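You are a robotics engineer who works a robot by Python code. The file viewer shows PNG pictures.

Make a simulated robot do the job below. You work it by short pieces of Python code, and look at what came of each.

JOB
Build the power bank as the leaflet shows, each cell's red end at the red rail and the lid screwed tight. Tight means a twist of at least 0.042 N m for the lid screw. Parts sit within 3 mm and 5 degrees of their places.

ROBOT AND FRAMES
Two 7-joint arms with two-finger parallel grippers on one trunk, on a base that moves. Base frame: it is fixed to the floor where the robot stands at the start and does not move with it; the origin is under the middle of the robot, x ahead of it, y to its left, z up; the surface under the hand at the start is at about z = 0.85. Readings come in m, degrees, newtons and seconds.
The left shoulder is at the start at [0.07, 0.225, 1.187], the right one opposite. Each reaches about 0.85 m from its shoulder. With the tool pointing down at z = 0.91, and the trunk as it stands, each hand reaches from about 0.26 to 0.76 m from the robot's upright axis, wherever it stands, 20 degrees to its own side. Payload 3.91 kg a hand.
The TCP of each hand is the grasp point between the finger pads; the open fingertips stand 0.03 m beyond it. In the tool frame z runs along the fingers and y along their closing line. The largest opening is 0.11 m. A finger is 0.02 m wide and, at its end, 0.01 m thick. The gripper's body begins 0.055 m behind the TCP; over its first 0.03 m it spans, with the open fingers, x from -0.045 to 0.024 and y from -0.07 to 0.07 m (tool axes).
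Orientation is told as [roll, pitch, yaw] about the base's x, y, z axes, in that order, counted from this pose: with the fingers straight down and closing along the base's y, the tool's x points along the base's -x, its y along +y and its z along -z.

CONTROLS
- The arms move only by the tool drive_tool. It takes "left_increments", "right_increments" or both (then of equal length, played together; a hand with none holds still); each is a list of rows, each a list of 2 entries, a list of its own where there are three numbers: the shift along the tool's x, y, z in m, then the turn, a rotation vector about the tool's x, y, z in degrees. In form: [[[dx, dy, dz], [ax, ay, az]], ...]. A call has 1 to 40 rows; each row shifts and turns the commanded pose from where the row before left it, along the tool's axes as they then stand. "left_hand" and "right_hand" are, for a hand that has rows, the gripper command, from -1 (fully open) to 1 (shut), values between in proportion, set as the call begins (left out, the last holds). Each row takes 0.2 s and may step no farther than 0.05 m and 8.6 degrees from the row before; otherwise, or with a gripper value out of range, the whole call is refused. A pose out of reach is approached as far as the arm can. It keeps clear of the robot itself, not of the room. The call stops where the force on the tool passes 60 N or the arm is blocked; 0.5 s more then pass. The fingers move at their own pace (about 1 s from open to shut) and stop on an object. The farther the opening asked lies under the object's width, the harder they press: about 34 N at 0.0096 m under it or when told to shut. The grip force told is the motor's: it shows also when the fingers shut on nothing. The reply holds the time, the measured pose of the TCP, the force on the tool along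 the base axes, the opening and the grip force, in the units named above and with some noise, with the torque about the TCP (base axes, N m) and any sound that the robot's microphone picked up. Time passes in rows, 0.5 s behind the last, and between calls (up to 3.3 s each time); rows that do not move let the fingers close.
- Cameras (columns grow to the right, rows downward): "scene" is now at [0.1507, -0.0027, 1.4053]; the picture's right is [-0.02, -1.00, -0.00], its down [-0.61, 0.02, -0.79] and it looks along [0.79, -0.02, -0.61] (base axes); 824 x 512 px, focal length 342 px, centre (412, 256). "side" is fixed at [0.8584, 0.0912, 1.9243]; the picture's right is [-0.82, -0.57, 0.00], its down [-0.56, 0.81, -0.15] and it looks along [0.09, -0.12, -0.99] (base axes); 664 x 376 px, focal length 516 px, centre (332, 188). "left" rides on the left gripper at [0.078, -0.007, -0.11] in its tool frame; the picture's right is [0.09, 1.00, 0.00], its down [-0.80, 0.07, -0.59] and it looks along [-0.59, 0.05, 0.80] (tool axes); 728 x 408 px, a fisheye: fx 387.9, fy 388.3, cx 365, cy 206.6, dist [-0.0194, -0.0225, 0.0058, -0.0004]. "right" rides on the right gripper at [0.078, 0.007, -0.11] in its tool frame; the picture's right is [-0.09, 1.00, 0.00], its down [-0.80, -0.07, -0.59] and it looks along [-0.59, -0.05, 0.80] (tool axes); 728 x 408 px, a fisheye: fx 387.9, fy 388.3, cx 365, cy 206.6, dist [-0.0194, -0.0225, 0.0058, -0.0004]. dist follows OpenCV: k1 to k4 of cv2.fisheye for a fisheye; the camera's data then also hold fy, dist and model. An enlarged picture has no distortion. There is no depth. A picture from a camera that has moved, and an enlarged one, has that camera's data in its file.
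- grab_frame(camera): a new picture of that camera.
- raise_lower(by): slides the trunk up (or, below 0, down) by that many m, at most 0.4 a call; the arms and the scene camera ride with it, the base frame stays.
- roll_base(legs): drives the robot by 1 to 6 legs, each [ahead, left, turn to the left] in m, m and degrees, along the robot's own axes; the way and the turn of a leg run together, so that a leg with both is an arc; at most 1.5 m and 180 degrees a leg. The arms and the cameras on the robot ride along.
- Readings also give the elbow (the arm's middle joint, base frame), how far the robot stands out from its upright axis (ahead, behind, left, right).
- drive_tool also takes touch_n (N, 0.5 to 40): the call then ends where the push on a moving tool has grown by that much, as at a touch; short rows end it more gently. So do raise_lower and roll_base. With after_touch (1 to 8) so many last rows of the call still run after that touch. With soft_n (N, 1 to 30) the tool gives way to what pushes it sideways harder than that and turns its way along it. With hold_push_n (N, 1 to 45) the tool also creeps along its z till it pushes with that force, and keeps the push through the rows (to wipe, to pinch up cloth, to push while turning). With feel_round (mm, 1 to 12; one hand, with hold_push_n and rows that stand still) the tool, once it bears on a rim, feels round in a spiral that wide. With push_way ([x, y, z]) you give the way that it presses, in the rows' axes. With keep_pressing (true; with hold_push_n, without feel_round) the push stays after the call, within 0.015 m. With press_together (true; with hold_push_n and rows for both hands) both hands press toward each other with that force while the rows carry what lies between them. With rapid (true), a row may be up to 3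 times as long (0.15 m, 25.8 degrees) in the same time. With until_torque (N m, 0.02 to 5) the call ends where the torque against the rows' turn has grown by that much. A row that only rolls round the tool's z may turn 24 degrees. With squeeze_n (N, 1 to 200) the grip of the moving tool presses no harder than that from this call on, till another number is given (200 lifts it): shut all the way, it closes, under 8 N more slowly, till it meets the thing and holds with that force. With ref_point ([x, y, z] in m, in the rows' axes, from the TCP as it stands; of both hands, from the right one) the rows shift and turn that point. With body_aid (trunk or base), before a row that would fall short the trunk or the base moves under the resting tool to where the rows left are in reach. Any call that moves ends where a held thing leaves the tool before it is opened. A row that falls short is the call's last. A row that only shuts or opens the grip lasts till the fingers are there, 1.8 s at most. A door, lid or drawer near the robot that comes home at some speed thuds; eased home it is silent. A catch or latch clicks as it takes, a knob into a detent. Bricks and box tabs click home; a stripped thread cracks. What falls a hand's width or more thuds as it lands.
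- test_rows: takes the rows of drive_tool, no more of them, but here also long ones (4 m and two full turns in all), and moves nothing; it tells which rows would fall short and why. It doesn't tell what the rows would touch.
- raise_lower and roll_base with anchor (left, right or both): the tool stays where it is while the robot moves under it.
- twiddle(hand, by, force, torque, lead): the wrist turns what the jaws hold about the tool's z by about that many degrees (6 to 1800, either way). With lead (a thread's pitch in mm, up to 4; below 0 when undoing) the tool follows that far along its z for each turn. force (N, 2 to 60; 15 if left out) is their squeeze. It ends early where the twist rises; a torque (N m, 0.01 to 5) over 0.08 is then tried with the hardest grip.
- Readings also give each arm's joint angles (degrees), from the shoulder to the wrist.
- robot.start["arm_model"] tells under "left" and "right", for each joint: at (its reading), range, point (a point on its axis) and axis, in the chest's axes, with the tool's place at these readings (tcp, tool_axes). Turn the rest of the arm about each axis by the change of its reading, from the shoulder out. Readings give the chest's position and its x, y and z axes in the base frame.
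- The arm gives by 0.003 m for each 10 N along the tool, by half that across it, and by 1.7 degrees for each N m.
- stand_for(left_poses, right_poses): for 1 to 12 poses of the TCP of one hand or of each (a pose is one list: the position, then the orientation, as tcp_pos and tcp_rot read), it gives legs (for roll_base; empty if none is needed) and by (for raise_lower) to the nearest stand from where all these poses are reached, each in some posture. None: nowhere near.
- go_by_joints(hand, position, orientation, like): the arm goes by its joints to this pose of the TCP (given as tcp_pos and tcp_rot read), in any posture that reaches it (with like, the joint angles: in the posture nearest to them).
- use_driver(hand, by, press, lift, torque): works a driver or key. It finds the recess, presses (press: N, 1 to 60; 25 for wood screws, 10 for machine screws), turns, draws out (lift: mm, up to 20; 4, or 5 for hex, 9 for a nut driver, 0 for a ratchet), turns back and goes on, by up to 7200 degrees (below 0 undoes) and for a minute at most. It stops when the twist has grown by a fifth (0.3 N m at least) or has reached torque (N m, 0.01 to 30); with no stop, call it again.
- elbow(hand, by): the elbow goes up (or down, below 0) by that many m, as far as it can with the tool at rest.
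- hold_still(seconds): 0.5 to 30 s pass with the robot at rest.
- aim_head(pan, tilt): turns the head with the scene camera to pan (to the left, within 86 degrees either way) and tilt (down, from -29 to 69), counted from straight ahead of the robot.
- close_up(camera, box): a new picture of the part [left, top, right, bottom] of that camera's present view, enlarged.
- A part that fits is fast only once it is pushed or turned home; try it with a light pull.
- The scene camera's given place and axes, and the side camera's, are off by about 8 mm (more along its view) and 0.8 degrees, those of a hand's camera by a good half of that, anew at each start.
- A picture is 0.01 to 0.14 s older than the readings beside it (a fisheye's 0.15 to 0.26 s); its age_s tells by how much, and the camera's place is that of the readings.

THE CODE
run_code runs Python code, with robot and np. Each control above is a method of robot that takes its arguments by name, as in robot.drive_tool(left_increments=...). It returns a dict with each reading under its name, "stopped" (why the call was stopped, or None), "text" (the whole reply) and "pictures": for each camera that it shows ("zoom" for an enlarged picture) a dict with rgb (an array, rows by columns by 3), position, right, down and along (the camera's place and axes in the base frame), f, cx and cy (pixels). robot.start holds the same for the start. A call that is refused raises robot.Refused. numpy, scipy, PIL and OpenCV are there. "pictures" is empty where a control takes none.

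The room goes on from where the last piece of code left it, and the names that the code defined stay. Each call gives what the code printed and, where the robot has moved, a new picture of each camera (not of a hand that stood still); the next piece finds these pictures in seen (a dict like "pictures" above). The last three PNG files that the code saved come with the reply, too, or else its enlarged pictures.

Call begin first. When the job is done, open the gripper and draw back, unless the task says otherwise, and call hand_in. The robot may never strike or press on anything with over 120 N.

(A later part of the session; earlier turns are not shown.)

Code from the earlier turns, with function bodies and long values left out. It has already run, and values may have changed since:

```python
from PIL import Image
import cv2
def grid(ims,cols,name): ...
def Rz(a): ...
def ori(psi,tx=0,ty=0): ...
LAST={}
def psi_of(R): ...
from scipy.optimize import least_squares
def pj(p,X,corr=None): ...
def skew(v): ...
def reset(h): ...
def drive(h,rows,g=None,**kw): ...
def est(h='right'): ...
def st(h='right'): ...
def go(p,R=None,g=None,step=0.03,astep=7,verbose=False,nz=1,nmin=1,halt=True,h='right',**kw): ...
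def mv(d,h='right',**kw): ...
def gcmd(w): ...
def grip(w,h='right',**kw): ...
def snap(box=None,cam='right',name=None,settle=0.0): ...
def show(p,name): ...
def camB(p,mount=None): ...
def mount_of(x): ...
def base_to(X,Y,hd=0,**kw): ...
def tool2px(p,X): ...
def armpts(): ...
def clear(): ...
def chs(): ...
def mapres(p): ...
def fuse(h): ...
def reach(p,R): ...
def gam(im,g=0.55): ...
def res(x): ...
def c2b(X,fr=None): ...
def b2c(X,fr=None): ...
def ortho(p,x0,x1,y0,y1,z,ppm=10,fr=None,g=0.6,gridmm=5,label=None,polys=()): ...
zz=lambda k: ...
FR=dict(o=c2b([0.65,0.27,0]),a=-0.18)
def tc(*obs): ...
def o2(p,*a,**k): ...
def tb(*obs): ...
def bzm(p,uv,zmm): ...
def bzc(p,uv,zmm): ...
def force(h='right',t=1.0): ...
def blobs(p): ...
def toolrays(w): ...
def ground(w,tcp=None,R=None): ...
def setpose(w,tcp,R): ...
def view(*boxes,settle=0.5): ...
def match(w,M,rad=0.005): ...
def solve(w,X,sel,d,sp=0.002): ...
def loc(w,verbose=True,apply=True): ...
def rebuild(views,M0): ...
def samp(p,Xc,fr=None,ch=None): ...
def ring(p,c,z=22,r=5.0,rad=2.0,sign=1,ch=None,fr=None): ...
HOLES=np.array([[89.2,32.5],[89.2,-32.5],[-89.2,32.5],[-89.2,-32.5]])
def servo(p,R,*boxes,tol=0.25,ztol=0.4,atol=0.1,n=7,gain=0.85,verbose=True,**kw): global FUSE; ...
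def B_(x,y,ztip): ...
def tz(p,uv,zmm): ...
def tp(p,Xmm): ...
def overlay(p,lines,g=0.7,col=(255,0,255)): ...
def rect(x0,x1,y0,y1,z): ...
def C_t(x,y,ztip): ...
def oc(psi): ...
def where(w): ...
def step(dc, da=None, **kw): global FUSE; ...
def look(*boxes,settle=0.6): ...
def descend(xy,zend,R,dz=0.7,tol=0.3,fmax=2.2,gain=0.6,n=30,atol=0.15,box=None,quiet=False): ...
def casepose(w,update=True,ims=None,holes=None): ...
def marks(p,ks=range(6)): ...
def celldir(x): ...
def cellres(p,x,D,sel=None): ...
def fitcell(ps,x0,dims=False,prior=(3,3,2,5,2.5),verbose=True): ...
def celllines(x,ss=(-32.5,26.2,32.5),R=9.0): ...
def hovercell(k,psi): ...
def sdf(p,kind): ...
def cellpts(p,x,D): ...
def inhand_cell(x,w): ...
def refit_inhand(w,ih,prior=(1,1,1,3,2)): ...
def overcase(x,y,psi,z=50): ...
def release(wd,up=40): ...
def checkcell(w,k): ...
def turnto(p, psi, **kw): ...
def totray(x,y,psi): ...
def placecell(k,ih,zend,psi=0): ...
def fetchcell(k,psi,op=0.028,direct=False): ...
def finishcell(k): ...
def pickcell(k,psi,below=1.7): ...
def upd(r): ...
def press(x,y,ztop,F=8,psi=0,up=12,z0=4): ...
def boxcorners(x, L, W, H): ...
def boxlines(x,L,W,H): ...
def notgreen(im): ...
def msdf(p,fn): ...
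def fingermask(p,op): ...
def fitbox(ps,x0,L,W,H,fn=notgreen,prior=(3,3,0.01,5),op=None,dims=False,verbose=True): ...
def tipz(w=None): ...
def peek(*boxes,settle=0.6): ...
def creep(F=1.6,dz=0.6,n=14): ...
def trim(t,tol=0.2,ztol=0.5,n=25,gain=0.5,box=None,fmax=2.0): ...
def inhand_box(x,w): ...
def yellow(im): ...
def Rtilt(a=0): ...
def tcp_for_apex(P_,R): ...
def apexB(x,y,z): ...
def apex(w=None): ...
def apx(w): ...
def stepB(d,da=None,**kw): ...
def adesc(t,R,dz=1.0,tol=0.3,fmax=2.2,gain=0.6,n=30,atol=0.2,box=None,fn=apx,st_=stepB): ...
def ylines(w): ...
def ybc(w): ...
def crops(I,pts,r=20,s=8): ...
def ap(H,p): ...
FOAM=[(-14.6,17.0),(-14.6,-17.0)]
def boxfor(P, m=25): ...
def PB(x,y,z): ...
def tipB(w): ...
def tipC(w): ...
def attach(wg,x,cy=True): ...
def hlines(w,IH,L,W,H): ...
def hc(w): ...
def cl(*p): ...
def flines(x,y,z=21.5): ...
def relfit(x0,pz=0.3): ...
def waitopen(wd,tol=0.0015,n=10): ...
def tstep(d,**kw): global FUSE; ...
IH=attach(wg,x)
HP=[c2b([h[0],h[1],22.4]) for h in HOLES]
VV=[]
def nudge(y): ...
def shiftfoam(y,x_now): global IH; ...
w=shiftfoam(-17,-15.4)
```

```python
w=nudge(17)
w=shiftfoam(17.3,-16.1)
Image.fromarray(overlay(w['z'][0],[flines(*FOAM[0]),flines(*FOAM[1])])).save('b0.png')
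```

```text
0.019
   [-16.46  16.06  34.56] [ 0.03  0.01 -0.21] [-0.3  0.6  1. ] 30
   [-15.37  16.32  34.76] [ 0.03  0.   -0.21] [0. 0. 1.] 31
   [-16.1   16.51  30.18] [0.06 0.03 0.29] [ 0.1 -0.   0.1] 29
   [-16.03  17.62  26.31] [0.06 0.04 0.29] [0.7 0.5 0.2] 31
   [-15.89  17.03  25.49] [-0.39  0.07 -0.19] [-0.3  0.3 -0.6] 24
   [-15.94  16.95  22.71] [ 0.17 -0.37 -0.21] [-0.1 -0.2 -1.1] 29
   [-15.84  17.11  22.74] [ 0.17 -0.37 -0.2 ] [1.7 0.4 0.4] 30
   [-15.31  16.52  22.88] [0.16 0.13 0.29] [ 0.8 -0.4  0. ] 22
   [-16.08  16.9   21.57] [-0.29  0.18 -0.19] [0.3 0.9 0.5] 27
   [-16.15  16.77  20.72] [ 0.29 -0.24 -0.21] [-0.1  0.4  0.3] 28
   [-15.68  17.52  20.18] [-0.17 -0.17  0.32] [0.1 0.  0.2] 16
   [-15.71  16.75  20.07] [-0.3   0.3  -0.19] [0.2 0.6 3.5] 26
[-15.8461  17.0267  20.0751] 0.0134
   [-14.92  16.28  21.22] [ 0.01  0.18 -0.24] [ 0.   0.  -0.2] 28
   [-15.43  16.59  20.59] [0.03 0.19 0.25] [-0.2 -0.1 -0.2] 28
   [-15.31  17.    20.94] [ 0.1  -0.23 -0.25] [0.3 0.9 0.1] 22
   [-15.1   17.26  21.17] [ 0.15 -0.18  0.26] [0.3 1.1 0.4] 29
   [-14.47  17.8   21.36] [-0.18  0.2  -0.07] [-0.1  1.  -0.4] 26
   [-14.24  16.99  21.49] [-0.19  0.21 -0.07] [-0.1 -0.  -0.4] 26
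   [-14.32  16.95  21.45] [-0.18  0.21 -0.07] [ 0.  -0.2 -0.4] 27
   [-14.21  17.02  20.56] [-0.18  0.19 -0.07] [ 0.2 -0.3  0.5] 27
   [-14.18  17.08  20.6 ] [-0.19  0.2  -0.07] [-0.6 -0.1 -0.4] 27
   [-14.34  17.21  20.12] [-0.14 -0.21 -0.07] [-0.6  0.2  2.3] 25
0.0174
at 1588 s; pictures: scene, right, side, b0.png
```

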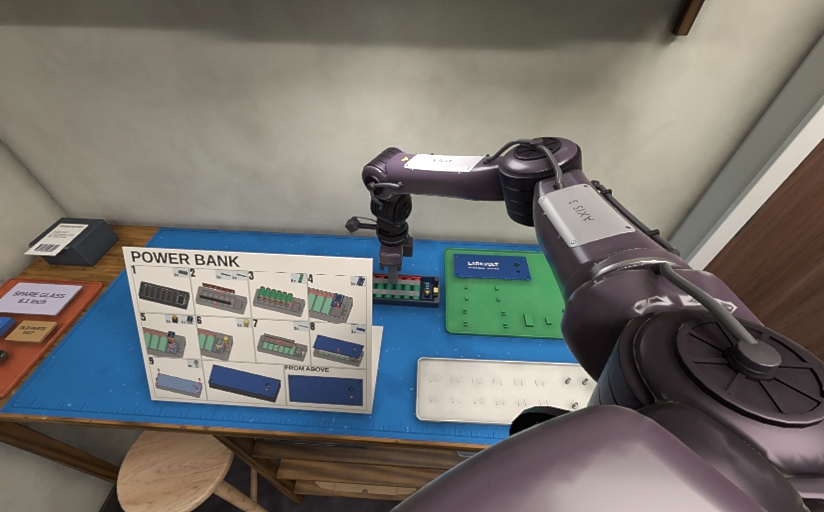

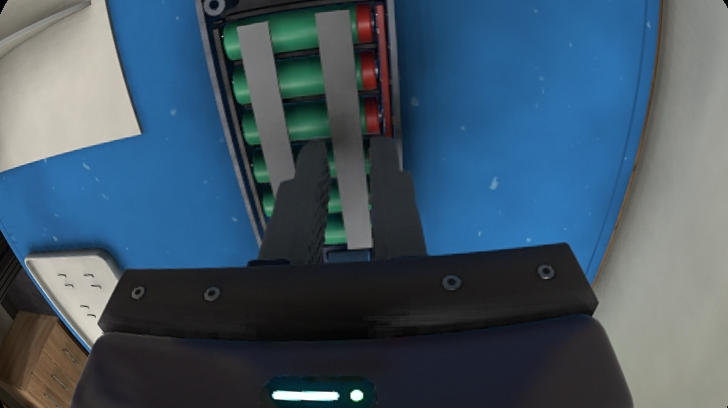

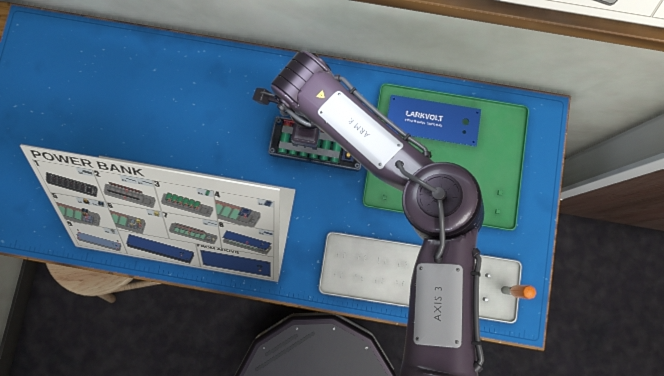

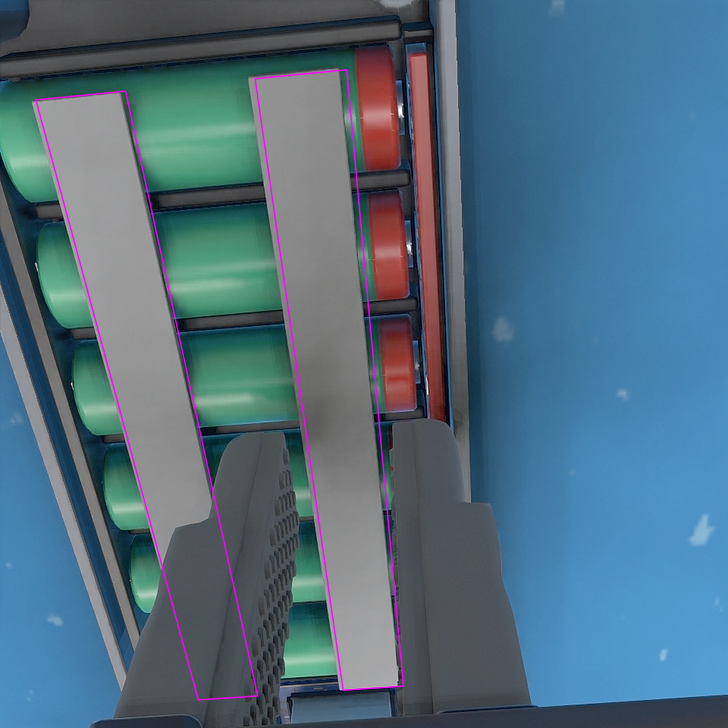

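```python
mv([0,0,25]); 
LID=dict(o=PB(-286.4,430.4,0),a=0.7)
def l2b(p): p=np.array(p,float); return LID['o']+(p/1000)@Rz(LID['a']).T
LH=[l2b([h[0],h[1],12.4]) for h in HOLES]
VL=[]
for xyz in [(-330,415,60),(-310,400,60),(-255,410,60)]:
    go(B_(*xyz),ori(270),g=gcmd(0.11),squeeze_n=40); upd(robot.hold_still(seconds=0.6))
    w=look([200,0,530,330]); VL.append(w); print(w['n'],np.round(tipB(w),1))
out=l2b([[-96.75,-40.5,12.4],[96.75,-40.5,12.4],[96.75,40.5,12.4],[-96.75,40.5,12.4],[-96.75,-40.5,12.4]])
grid([overlay(w['z'][0],[out]) for w in VL[::2]],2,'b1.png')
```

```text
5 [-332.3  412.9   60.4]
  loc: too few
0 [-310.  400.   60.]
  loc: too few
0 [-254.9  410.    60. ]
at 1598 s; pictures: scene, right, side, b1.png
```

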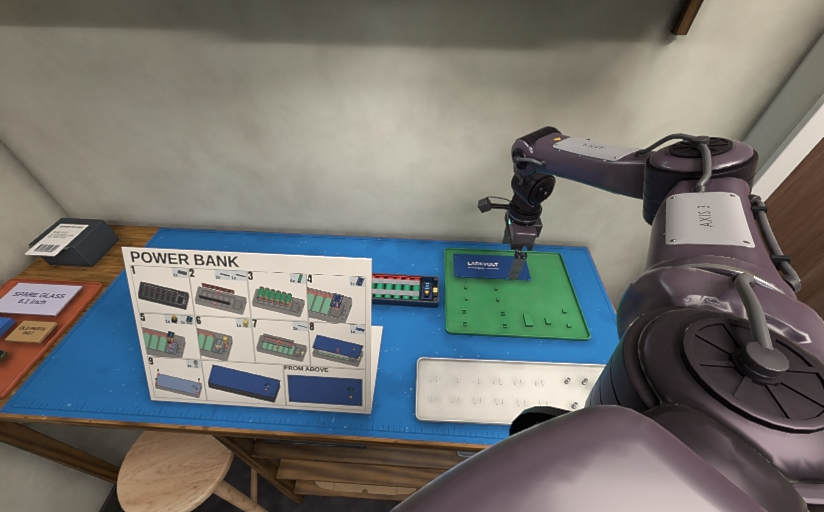

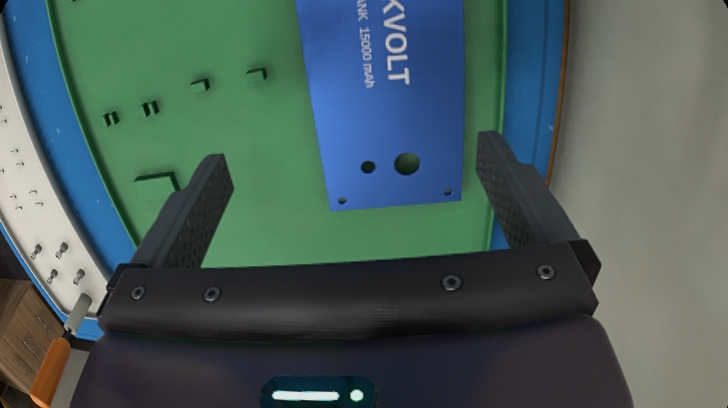

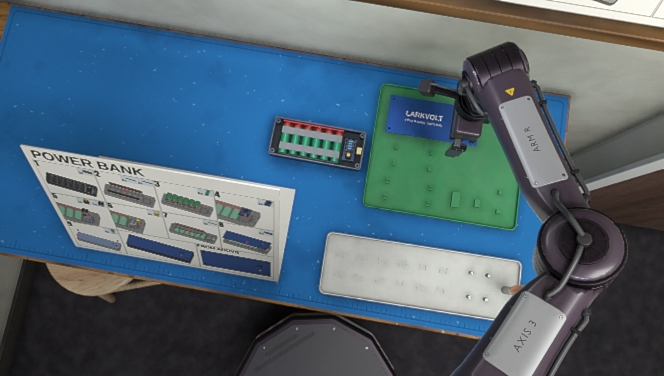

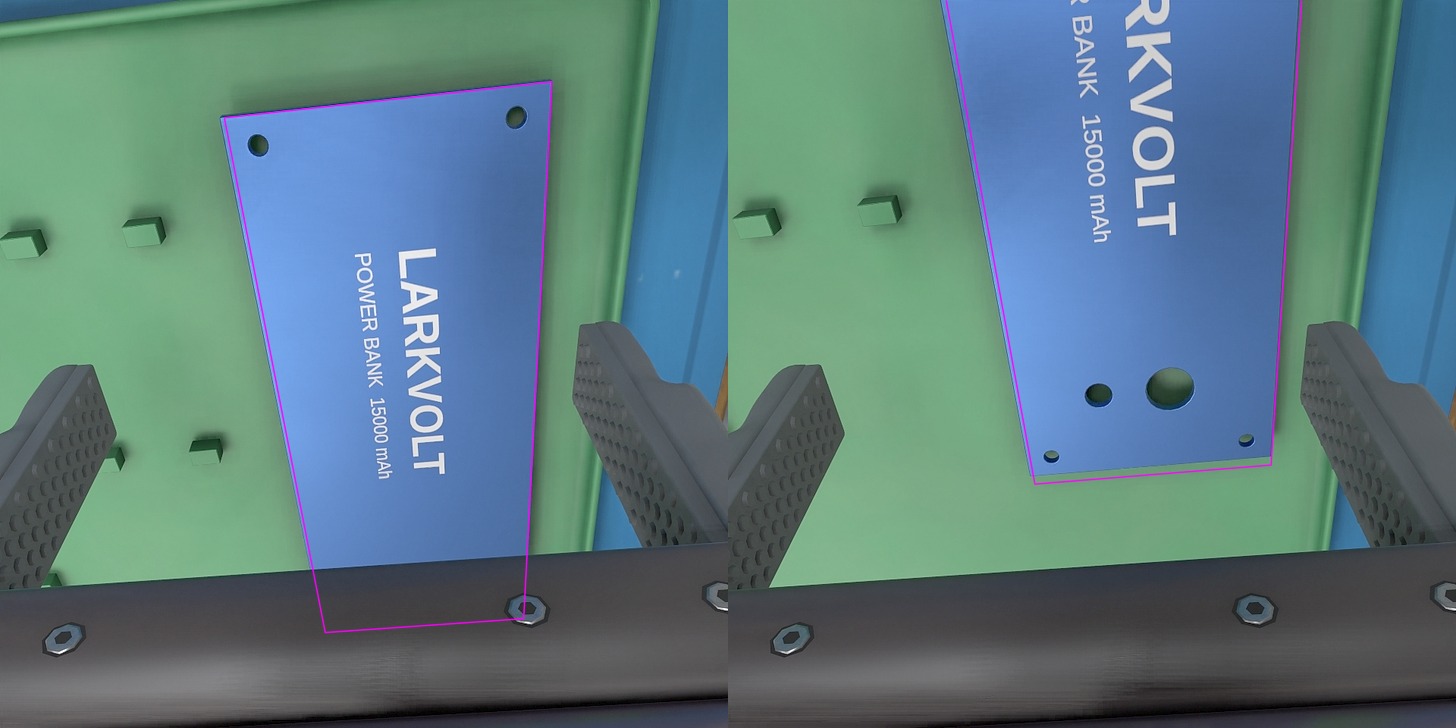

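```python
go(B_(-300,430,72),ori(270.7)); w=view([230,0,490,260],[300,160,420,280],[260,0,460,120])
lx=fitbox(w['z'][:1],[-287,430,10,0.7],193.5,81,2.4,prior=(3,3,3,5),op=0.11)
fitbox(w['z'][:1],lx,193.5,81,2.4,prior=(3,3,3,5),op=0.11,dims=True)
def lidholes(x,H=2.4):
    th=np.linspace(0,2*np.pi,33); o=[]
    for h in HOLES:
        P=np.c_[h[0]+2.5*np.cos(th),h[1]+2.5*np.sin(th),0*th+H]; o.append(PB(*x[:3])+P@Rz(x[3]).T/1000)
    return o
grid([overlay(z,boxlines(lx,193.5,81,2.4)+lidholes(lx)) for z in w['z'][:2]],2,'b0.png')
```

```text
box [-291.48  430.13   14.47    0.96] n [72] med 0.055
  box [-291.24  430.21   15.72    0.97   -2.76   -0.52] n [73] med 0.056
at 1600 s; pictures: scene, right, side, b0.png
```

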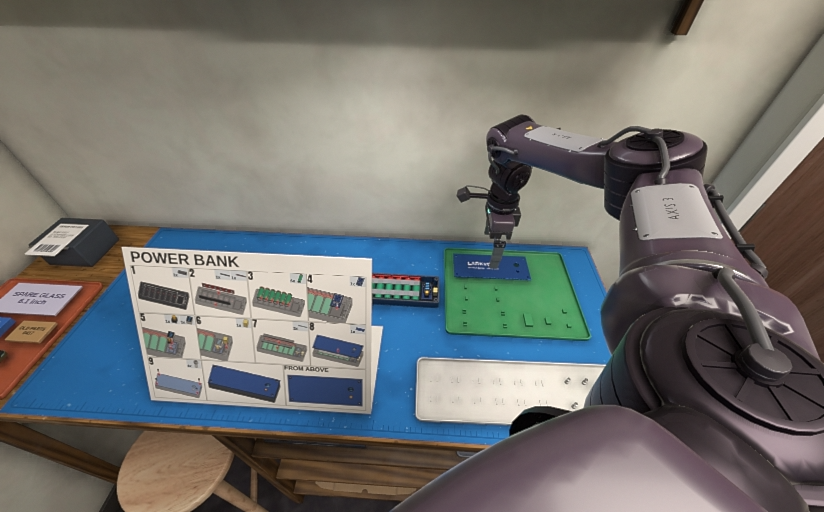

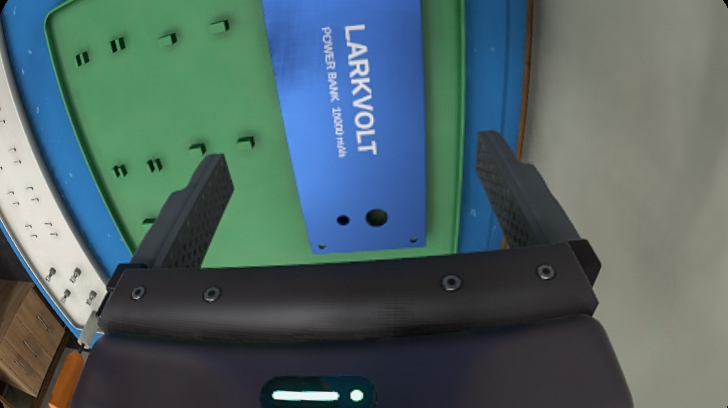

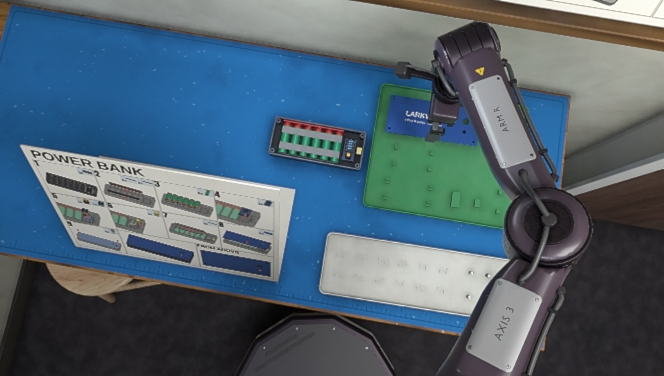

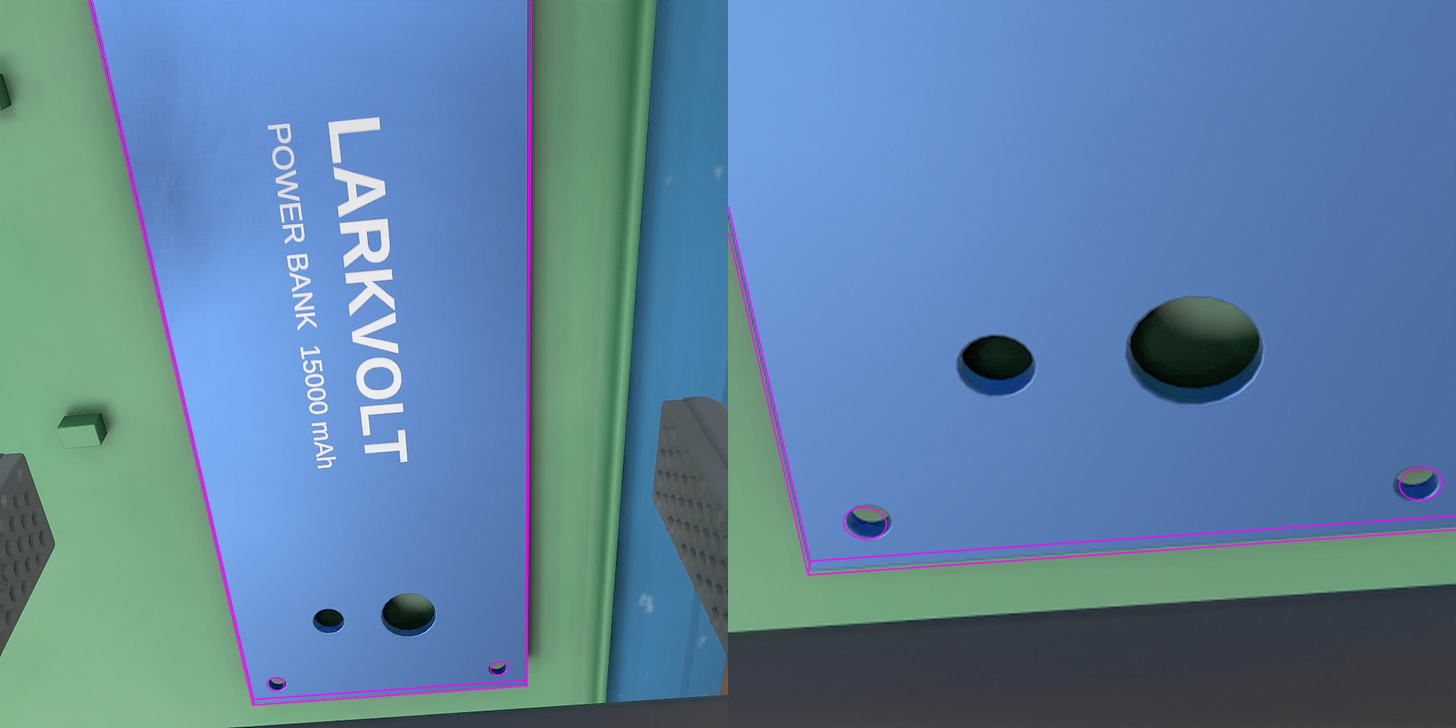

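```python
go(B_(-337,430,115),ori(270.7),verbose=True); print(clear())
w=view([230,0,490,260],[300,170,420,290],[270,0,460,190]); wl=w
lx=fitbox(w['z'][:1],[-287,430,10,0.7],193.5,81,2.4,prior=(3,3,3,5),op=0.11)
grid([overlay(z,boxlines(lx,193.5,81,2.4)+lidholes(lx)) for z in w['z'][1:]],2,'b1.png')
```

```text
R p [-336.9  430.1  997. ] rd [ 3.8  1.9 -0.1] rot [ -0.   -0.  -89.3] F [-0.4  0.1 -0.4] open 109.6 grip 0.1 q [  97   62 -116   55  -76   14 -145]
[np.float64(0.247), np.float64(0.28)]
  box [-290.6   428.93   15.78    1.02] n [106] med 0.072
at 1602 s; pictures: scene, right, side, b1.png
```

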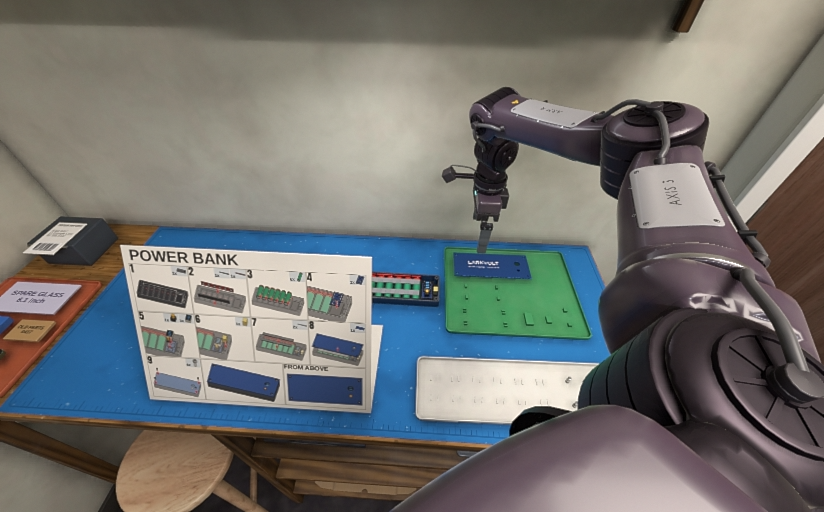

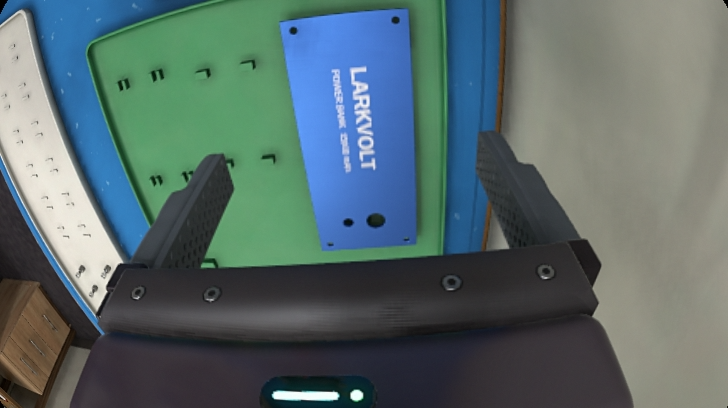

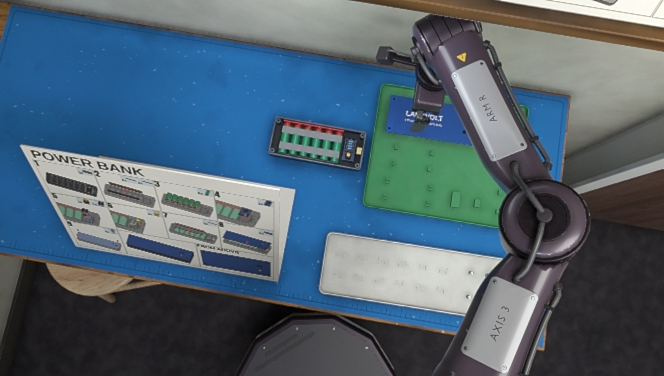

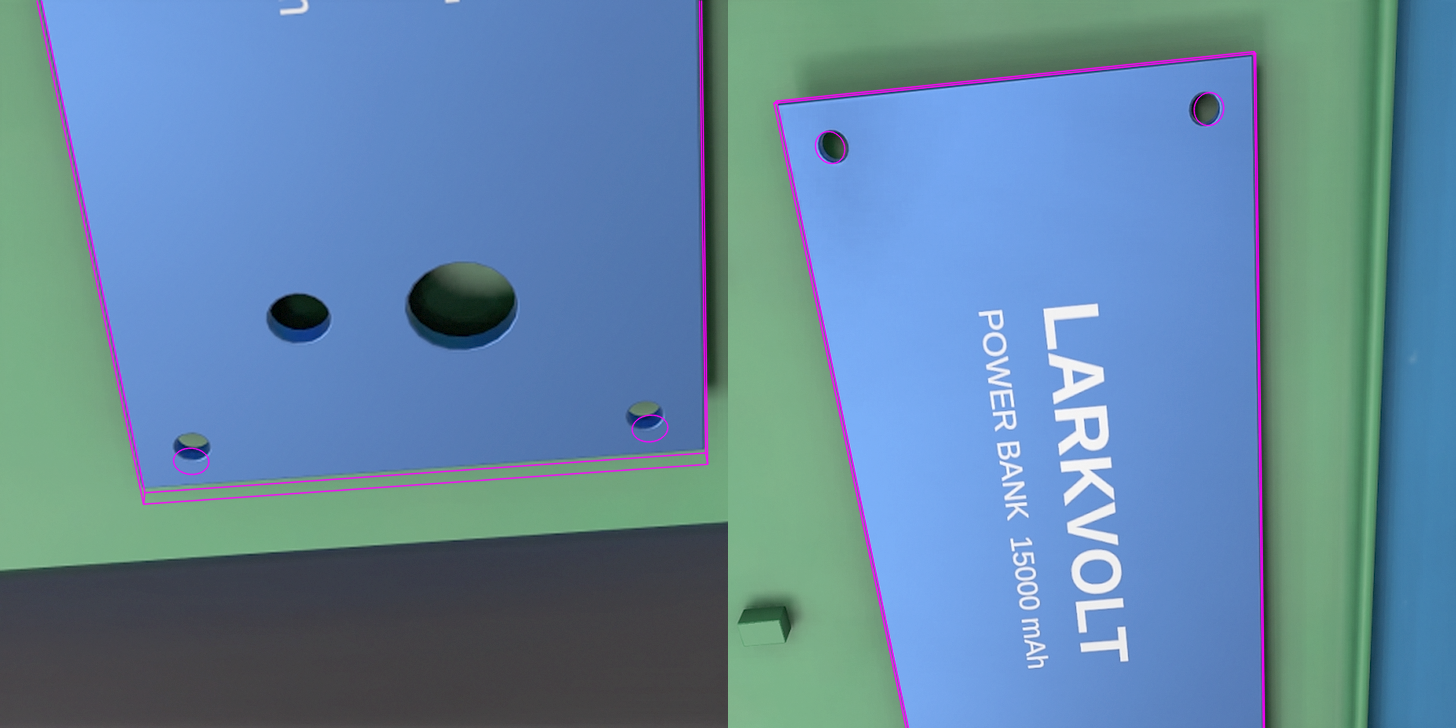

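```python
reset('right'); setpose(wl,*est())
obs=[(wl['z'][1],(191.5,446.5),(89.2,-32.5)),(wl['z'][1],(644.5,415.5),(89.2,32.5)),(wl['z'][2],(105,146.5),(-89.2,-32.5)),(wl['z'][2],(477,108.5),(-89.2,32.5))]
def f(x): return np.concatenate([pj(p,(PB(*x[:3])+Rz(x[3])@[h[0],h[1],0]/1000)[None])[0]-uv for p,uv,h in obs])
s=least_squares(f,[-287,430,12,0.7]); print(s.x,np.round(s.fun,1)); lt=s.x
def inlid(p,uv): return np.round((Rz(-lt[3])@(bzm(p,uv,lt[2]).ravel()-lt[:3]))[:2],2)
for p,uv in [(1,(145.5,488)),(1,(703,450)),(2,(50,104)),(2,(525,56)),(1,(298.5,318.5)),(1,(461.5,305.5)),(1,(266.5,320)),(1,(331,316)),(1,(173,447)),(1,(210,446))]: print(uv,inlid(wl['z'][p],uv))
# thickness from the far wall of the big hole
for H in (2,2.5,3): print(H,pj(wl['z'][1],np.array([PB(*lt[:3])+Rz(lt[3])@[67.3+8,8,0]/1000,PB(*lt[:3])+Rz(lt[3])@[67.3+8,8,-H]/1000])).round(1).tolist())
grid(crops(wl['z'][1]['rgb'],[(462,335),(191,447),(298,325),(146,488)],r=30,s=6),4,'b0.png')
```

```text
[-286.8677  429.9452   13.9144    0.7014] [-0.7  0.3  0.6 -0.7 -0.4  0.   0.5  0.4]
(145.5, 488) [ 96.48 -40.23]
(703, 450) [96.67 40.57]
(50, 104) [-96.53 -40.47]
(525, 56) [-96.44  40.74]
(298.5, 318.5) [ 67.3  -14.47]
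(461.5, 305.5) [67.07  8.03]
(266.5, 320) [ 67.14 -18.87]
(331, 316) [67.25 -9.97]
(173, 447) [ 89.05 -35.04]
(210, 446) [ 89.31 -29.74]
2 [[465.8, 351.8], [465.4, 342.6]]
2.5 [[465.8, 351.8], [465.3, 340.4]]
3 [[465.8, 351.8], [465.2, 338.1]]
at 1602 s; pictures: b0.png
```

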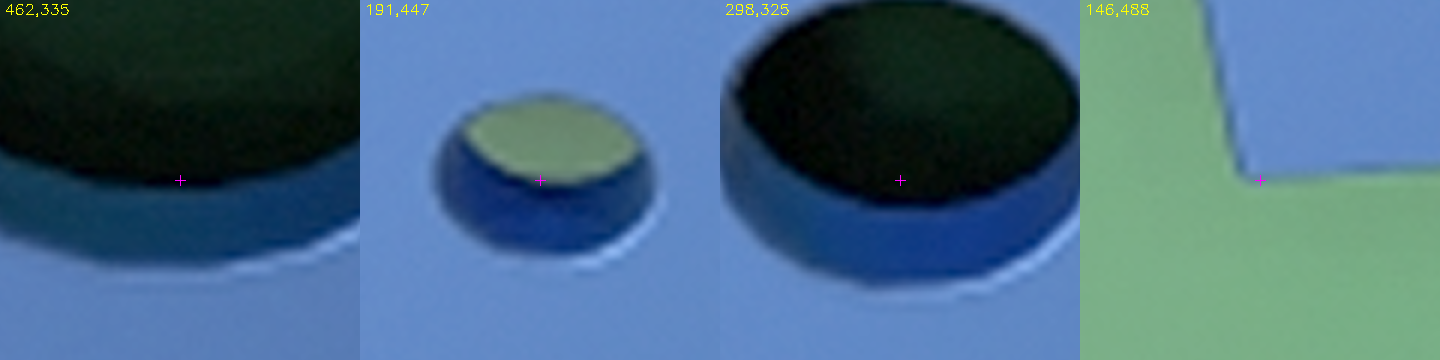

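```python
from scipy.ndimage import gaussian_filter, map_coordinates
def white(p):
    if 'wh' not in p:
        im=p['rgb'].astype(float); r=im[...,0]/np.maximum(im[...,2],20); p['wh']=np.clip((r-0.62)/0.28,0,1)
    return p['wh']
gx,gy=np.meshgrid(np.arange(-50,50,0.2),np.arange(-22,22,0.2)); G=np.c_[gx.ravel(),gy.ravel(),0*gx.ravel()]
def lidpts(x,P): return PB(*x[:3])+P@Rz(x[3]).T/1000
def sampw(p,X):
    uv=pj(p,X)-0.5; return map_coordinates(white(p),[uv[:,1],uv[:,0]],order=1,mode='constant',cval=np.nan)
TT=sampw(wl['z'][2],lidpts(lt,G)).reshape(gx.shape); T0=sampw(wl['z'][0],lidpts(lt,G)).reshape(gx.shape)
TT=np.where(np.isnan(TT),T0,TT)
def lidfit(p,x0,free=(0,1,2,3),verbose=True):
    x=np.array(x0,float); free=list(free)
    for sg in (8,3,1):
        Tb=gaussian_filter(TT,sg)
        def f(y):
            xx=x.copy(); xx[free]=y; S=sampw(p,lidpts(xx,G)).reshape(gx.shape); m=~np.isnan(S); S=gaussian_filter(np.where(m,S,TT),sg)
            return (S-Tb)[::2,::2].ravel()
        s=least_squares(f,x[free],diff_step=None,x_scale=1.0,jac=lambda y:np.array([(f(y+0.05*e)-f(y-0.05*e))/0.1 for e in np.eye(len(free))]).T,max_nfev=12); x[free]=s.x
    if verbose: print('  lid',np.round(x,2),'rms',round(np.sqrt(np.mean(s.fun**2)),3))
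    return x
lidfit(wl['z'][0],lt+[1,1,1,0.2])
RL=ori(270+lt[3])
go(B_(lt[0],lt[1],30),RL,g=gcmd(0.095),step=0.02); upd(robot.hold_still(seconds=1.5))
w=view([230,0,490,260]); x=lidfit(w['z'][0],lt); print((w['R'].T@(PB(*x[:3])-w['tcp']))*1000,LAST['right_opening'])
def lidlines(x): return boxlines([x[0],x[1],x[2]-3,x[3]],193.1,81,3)+lidholes(x,0)
T_=cv2.resize((TT*255).astype('uint8'),None,fx=1.4,fy=1.4)
grid([overlay(w['z'][0],lidlines(x)),np.dstack([T_]*3)[::-1]],2,'b1.png')
```

```text
lid [-286.84  429.94   13.73    0.7 ] rms 0.012
  lid [-285.97  430.28   14.2     0.66] rms 0.009
[-1.9704  0.6514 45.4029] 0.0954
at 1605 s; pictures: scene, right, side, b1.png
```

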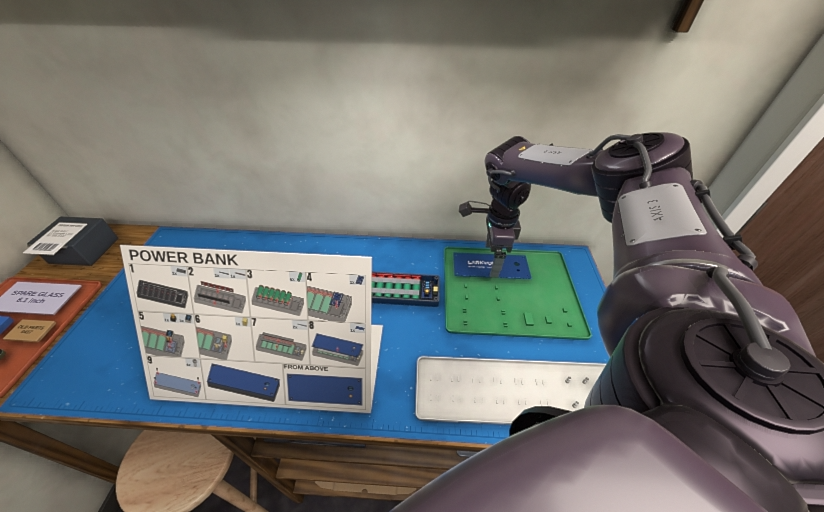

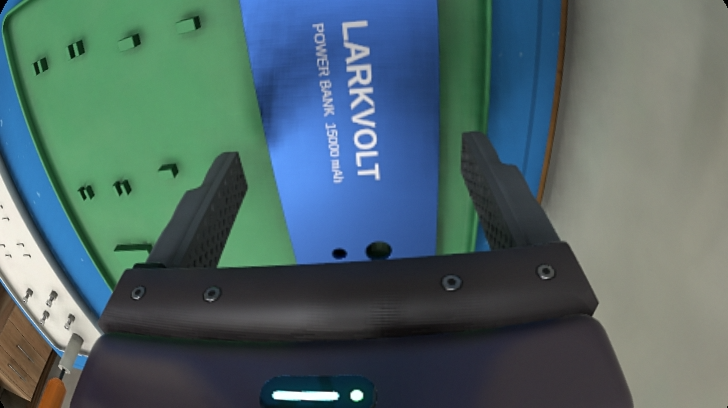

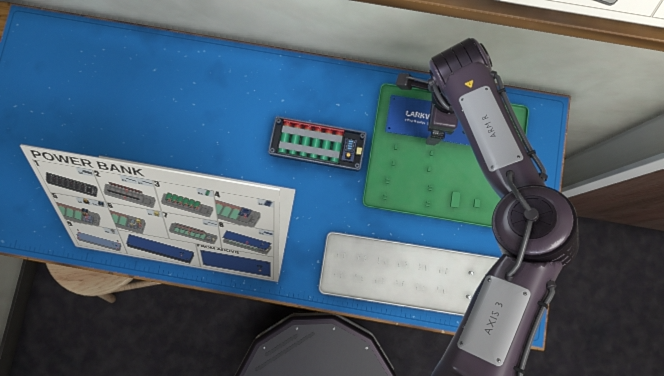

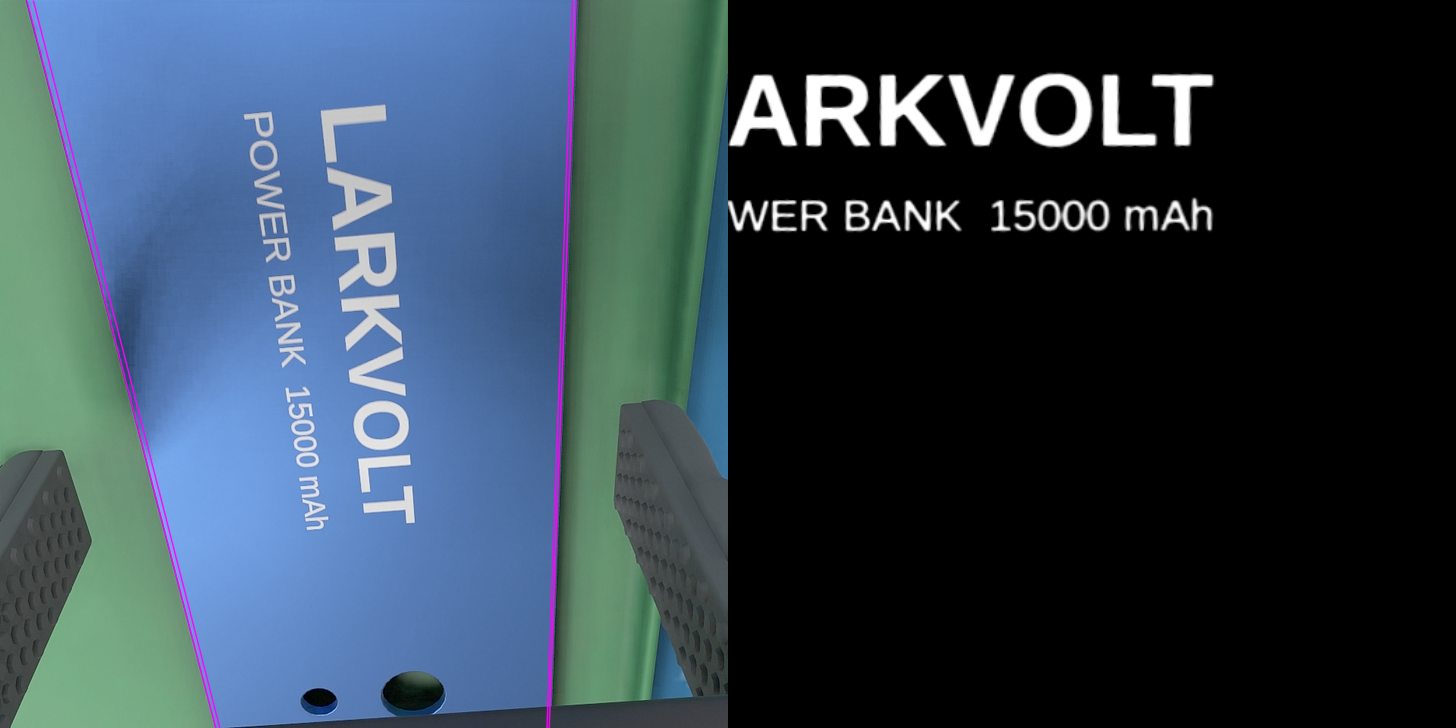

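```python
gx,gy=np.meshgrid(np.arange(-64,24,0.2),np.arange(-8,22,0.2)); G=np.c_[gx.ravel(),gy.ravel(),0*gx.ravel()]
TT=sampw(wl['z'][2],lidpts(lt,G)).reshape(gx.shape); T0=sampw(wl['z'][0],lidpts(lt,G)).reshape(gx.shape); TT=np.where(np.isnan(TT),T0,TT)
def lidrel(x):
    w=view([230,0,490,260]); x=lidfit(w['z'][0],x,verbose=False); d=(w['R'].T@(PB(*x[:3])-w['tcp']))*1000
    da=(x[3]+270-psi_of(w['R'])[2]+180)%360-180; F=force(t=0.5)
    print('  lid in tool',np.round(d,2),'da',round(da,2),np.round(F,1)); return w,x,d,da,F
for i in range(14):
    w,x,d,da,F=lidrel(x)
    if F[2]>2.5: break
    e=d-[0,0,26.6]
    if abs(e[2])<0.3 and abs(e[1])<0.6 and abs(e[0])<1.5: break
    dz=np.clip(e[2]*(0.7 if e[2]>3 else 0.6),-1,8)
    tstep([e[0]*0.6 if abs(e[0])>0.8 else 0,e[1]*0.6,dz]); 
Image.fromarray(overlay(w['z'][0],lidlines(x))).save('b0.png')
```

```text
lid in tool [-2.    0.64 45.44] da -0.17 [-0.7 -0.9 -0.2]
  lid in tool [-0.28 -0.3  36.85] da -0.16 [-0.2 -0.4 -0.4]
  lid in tool [-0.31  0.17 30.03] da -0.18 [-0.8 -0.3 -0.4]
  lid in tool [ 0.56 -0.17 27.53] da -0.17 [-0.2 -0.6  0. ]
  lid in tool [ 0.55 -0.14 27.56] da -0.17 [-0.6 -0.8 -0.8]
  lid in tool [ 0.47 -0.46 26.55] da -0.18 [ 0.4 -0.2  0.5]
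at 1614 s; pictures: scene, right, side, b0.png
```

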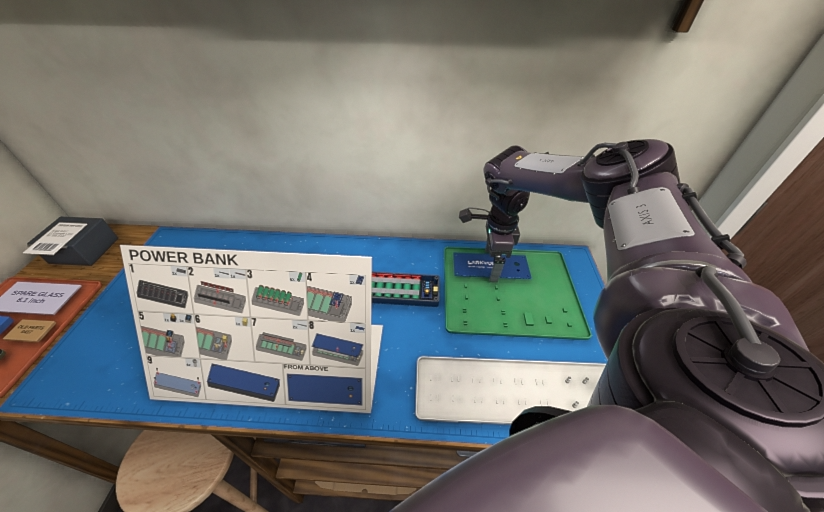

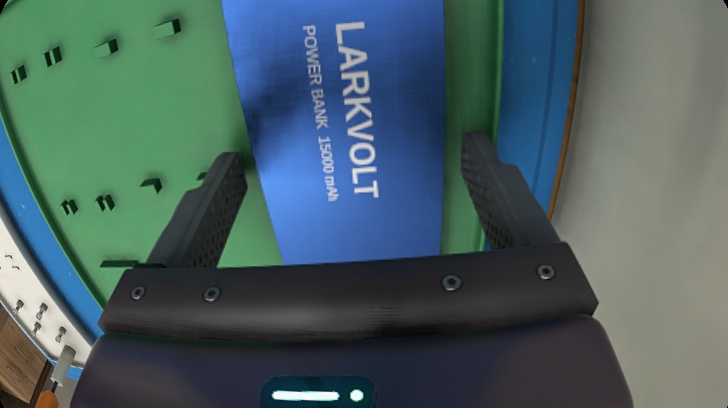

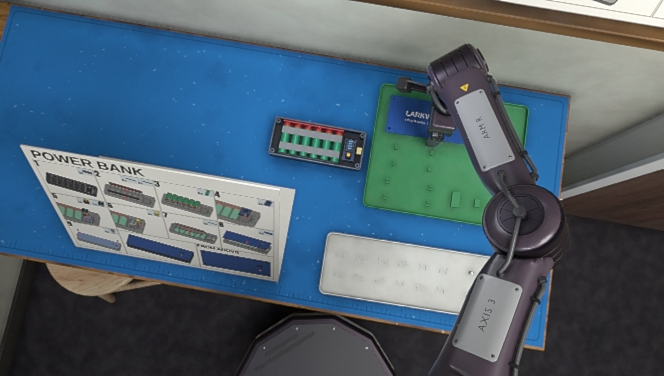

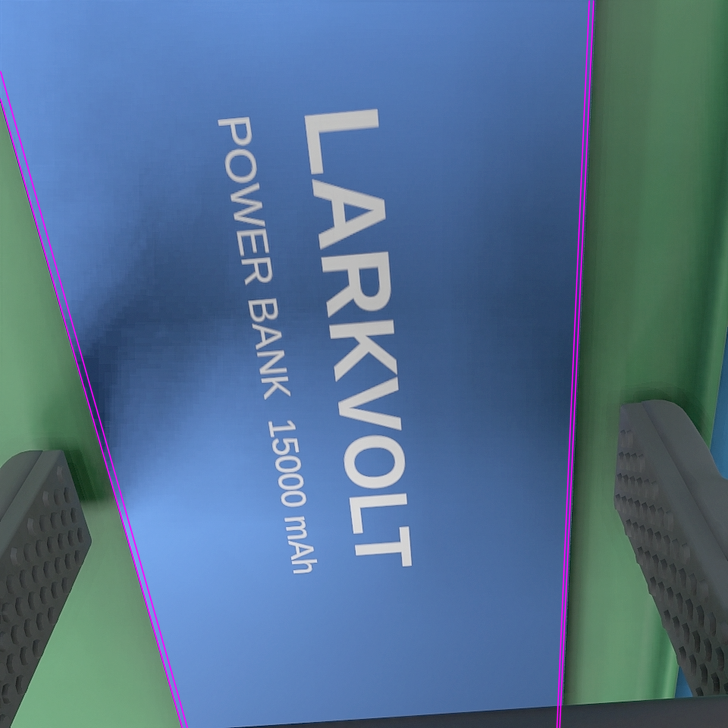

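```python
grip(0,squeeze_n=20); upd(robot.hold_still(seconds=1.2)); st()
wg,x,d,da,F=lidrel(x)
mv([0,0,5],step=0.0015); w1,x1,d,da,F=lidrel(x+[0,0,5,0])
mv([0,0,35],step=0.005); w,x2,d,da,F=lidrel(x1+[0,0,35,0]); print(LAST['right_opening'])
grid([overlay(wg['z'][0],lidlines(x)),overlay(w['z'][0],lidlines(x2))],2,'b1.png')
```

```text
R p [-286.4  429.6  893.7] rd [ 0.1 -0.4 -0.2] rot [  0.08   0.05 -89.13] F [0.1 0.5 0.3] open 81.5 grip 20.2 q [  82   62 -116   49  -61   18 -146]
  lid in tool [ 0.62 -0.18 26.14] da -0.11 [-0.1 -0.2 -0.1]
  lid in tool [ 0.62 -0.18 26.14] da -0.11 [-0.5 -0.8 -1.3]
  lid in tool [ 0.62 -0.18 26.14] da -0.11 [-0.9 -0.1 -0.5]
0.0815
at 1623 s; pictures: scene, right, side, b1.png
```

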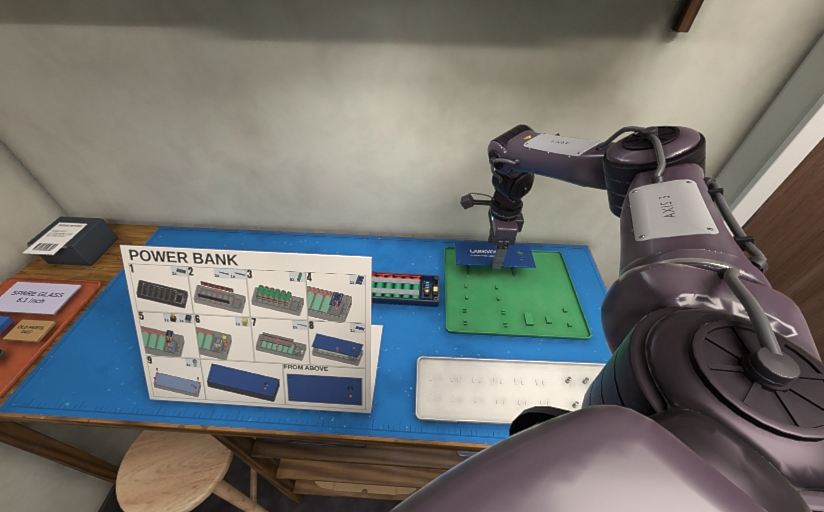

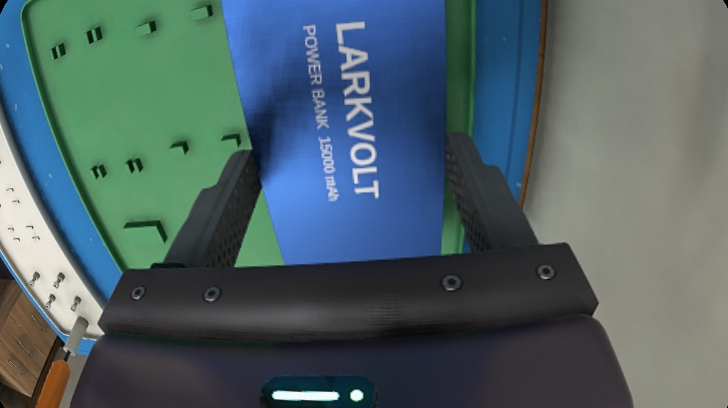

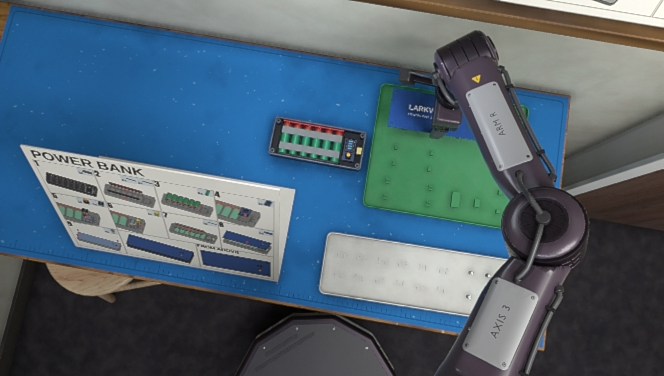

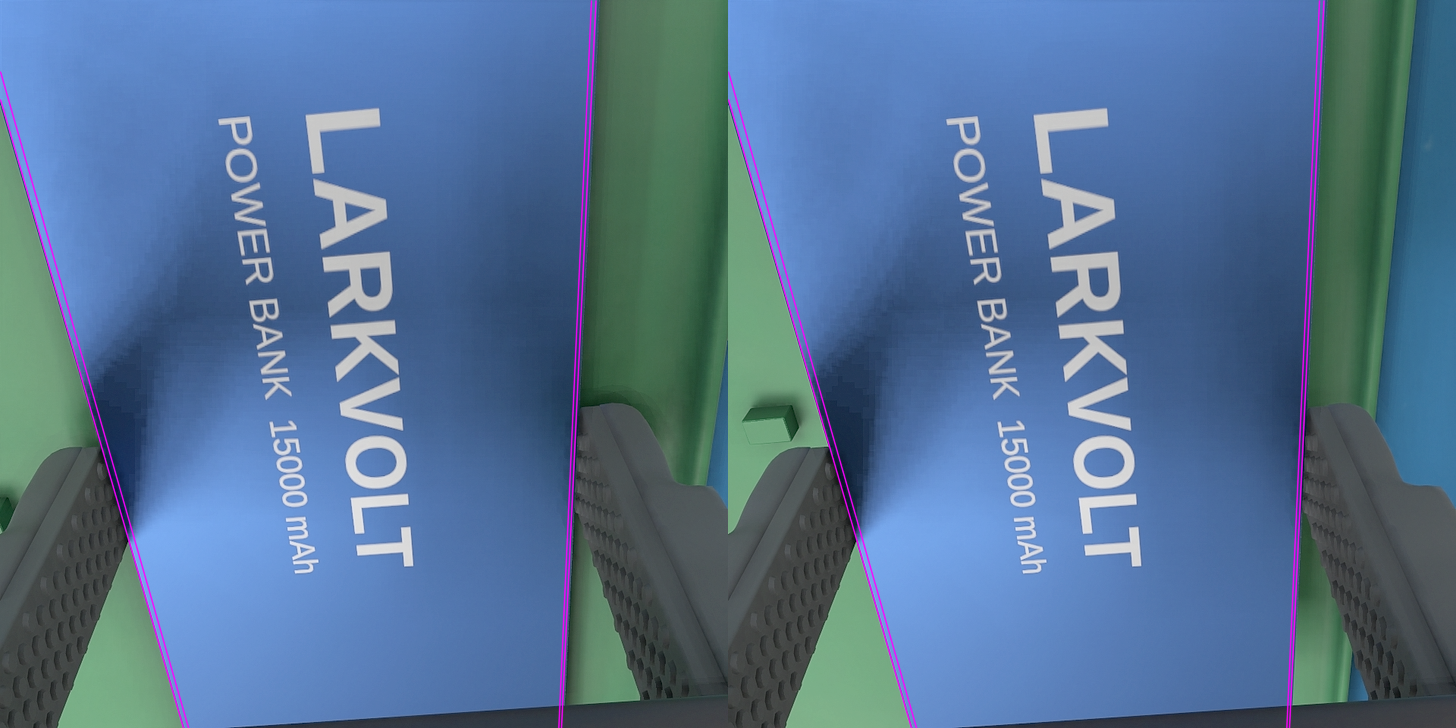

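```python
IH=attach(wg,x,cy=False)
RLd=Rz(FR['a'])@IH[1].T
HP=[c2b([h[0],h[1],22.4]) for h in HOLES]
VV=[];res=[]
for xyz in [(110,90,55),(-55,90,55)]:
    go(C_t(*xyz),RLd,step=0.015); 
    vis=[p for p in HP if -70<b2c(p)[0]-xyz[0]<40]
    w=look(*[boxfor(p,45) for p in vis]); VV.append(w); print(clear())
    for z,p in zip(w['z'],vis):
        r_=ring(z,b2c(p)[:2],22.4,rad=2.5); print(xyz,w['n'],np.round(b2c(p),1),None if r_ is None else (np.round(r_[0],2),r_[1]))
grid([gam(z['rgb'][::2,::2],0.7) for w in VV for z in w['z']],4,'b0.png')
```

```text
in hand [ 0.62 -0.18 26.14] [ 179.95   -0.08 -179.89]
[np.float64(0.207), np.float64(0.284)]
(110, 90, 55) 5 [89.2 32.5 22.4] (array([89.55, 32.5 ]), np.float64(18.277239898077628))
(110, 90, 55) 5 [ 89.2 -32.5  22.4] (array([ 88.9, -32.7]), np.float64(32.866602581032055))
[np.float64(0.076), np.float64(0.35)]
(-55, 90, 55) 11 [-89.2  32.5  22.4] (array([-88.9 ,  32.85]), np.float64(19.5863236358036))
(-55, 90, 55) 11 [-89.2 -32.5  22.4] (array([-89.1 , -32.75]), np.float64(33.5305141962321))
at 1630 s; pictures: scene, right, side, b0.png
```

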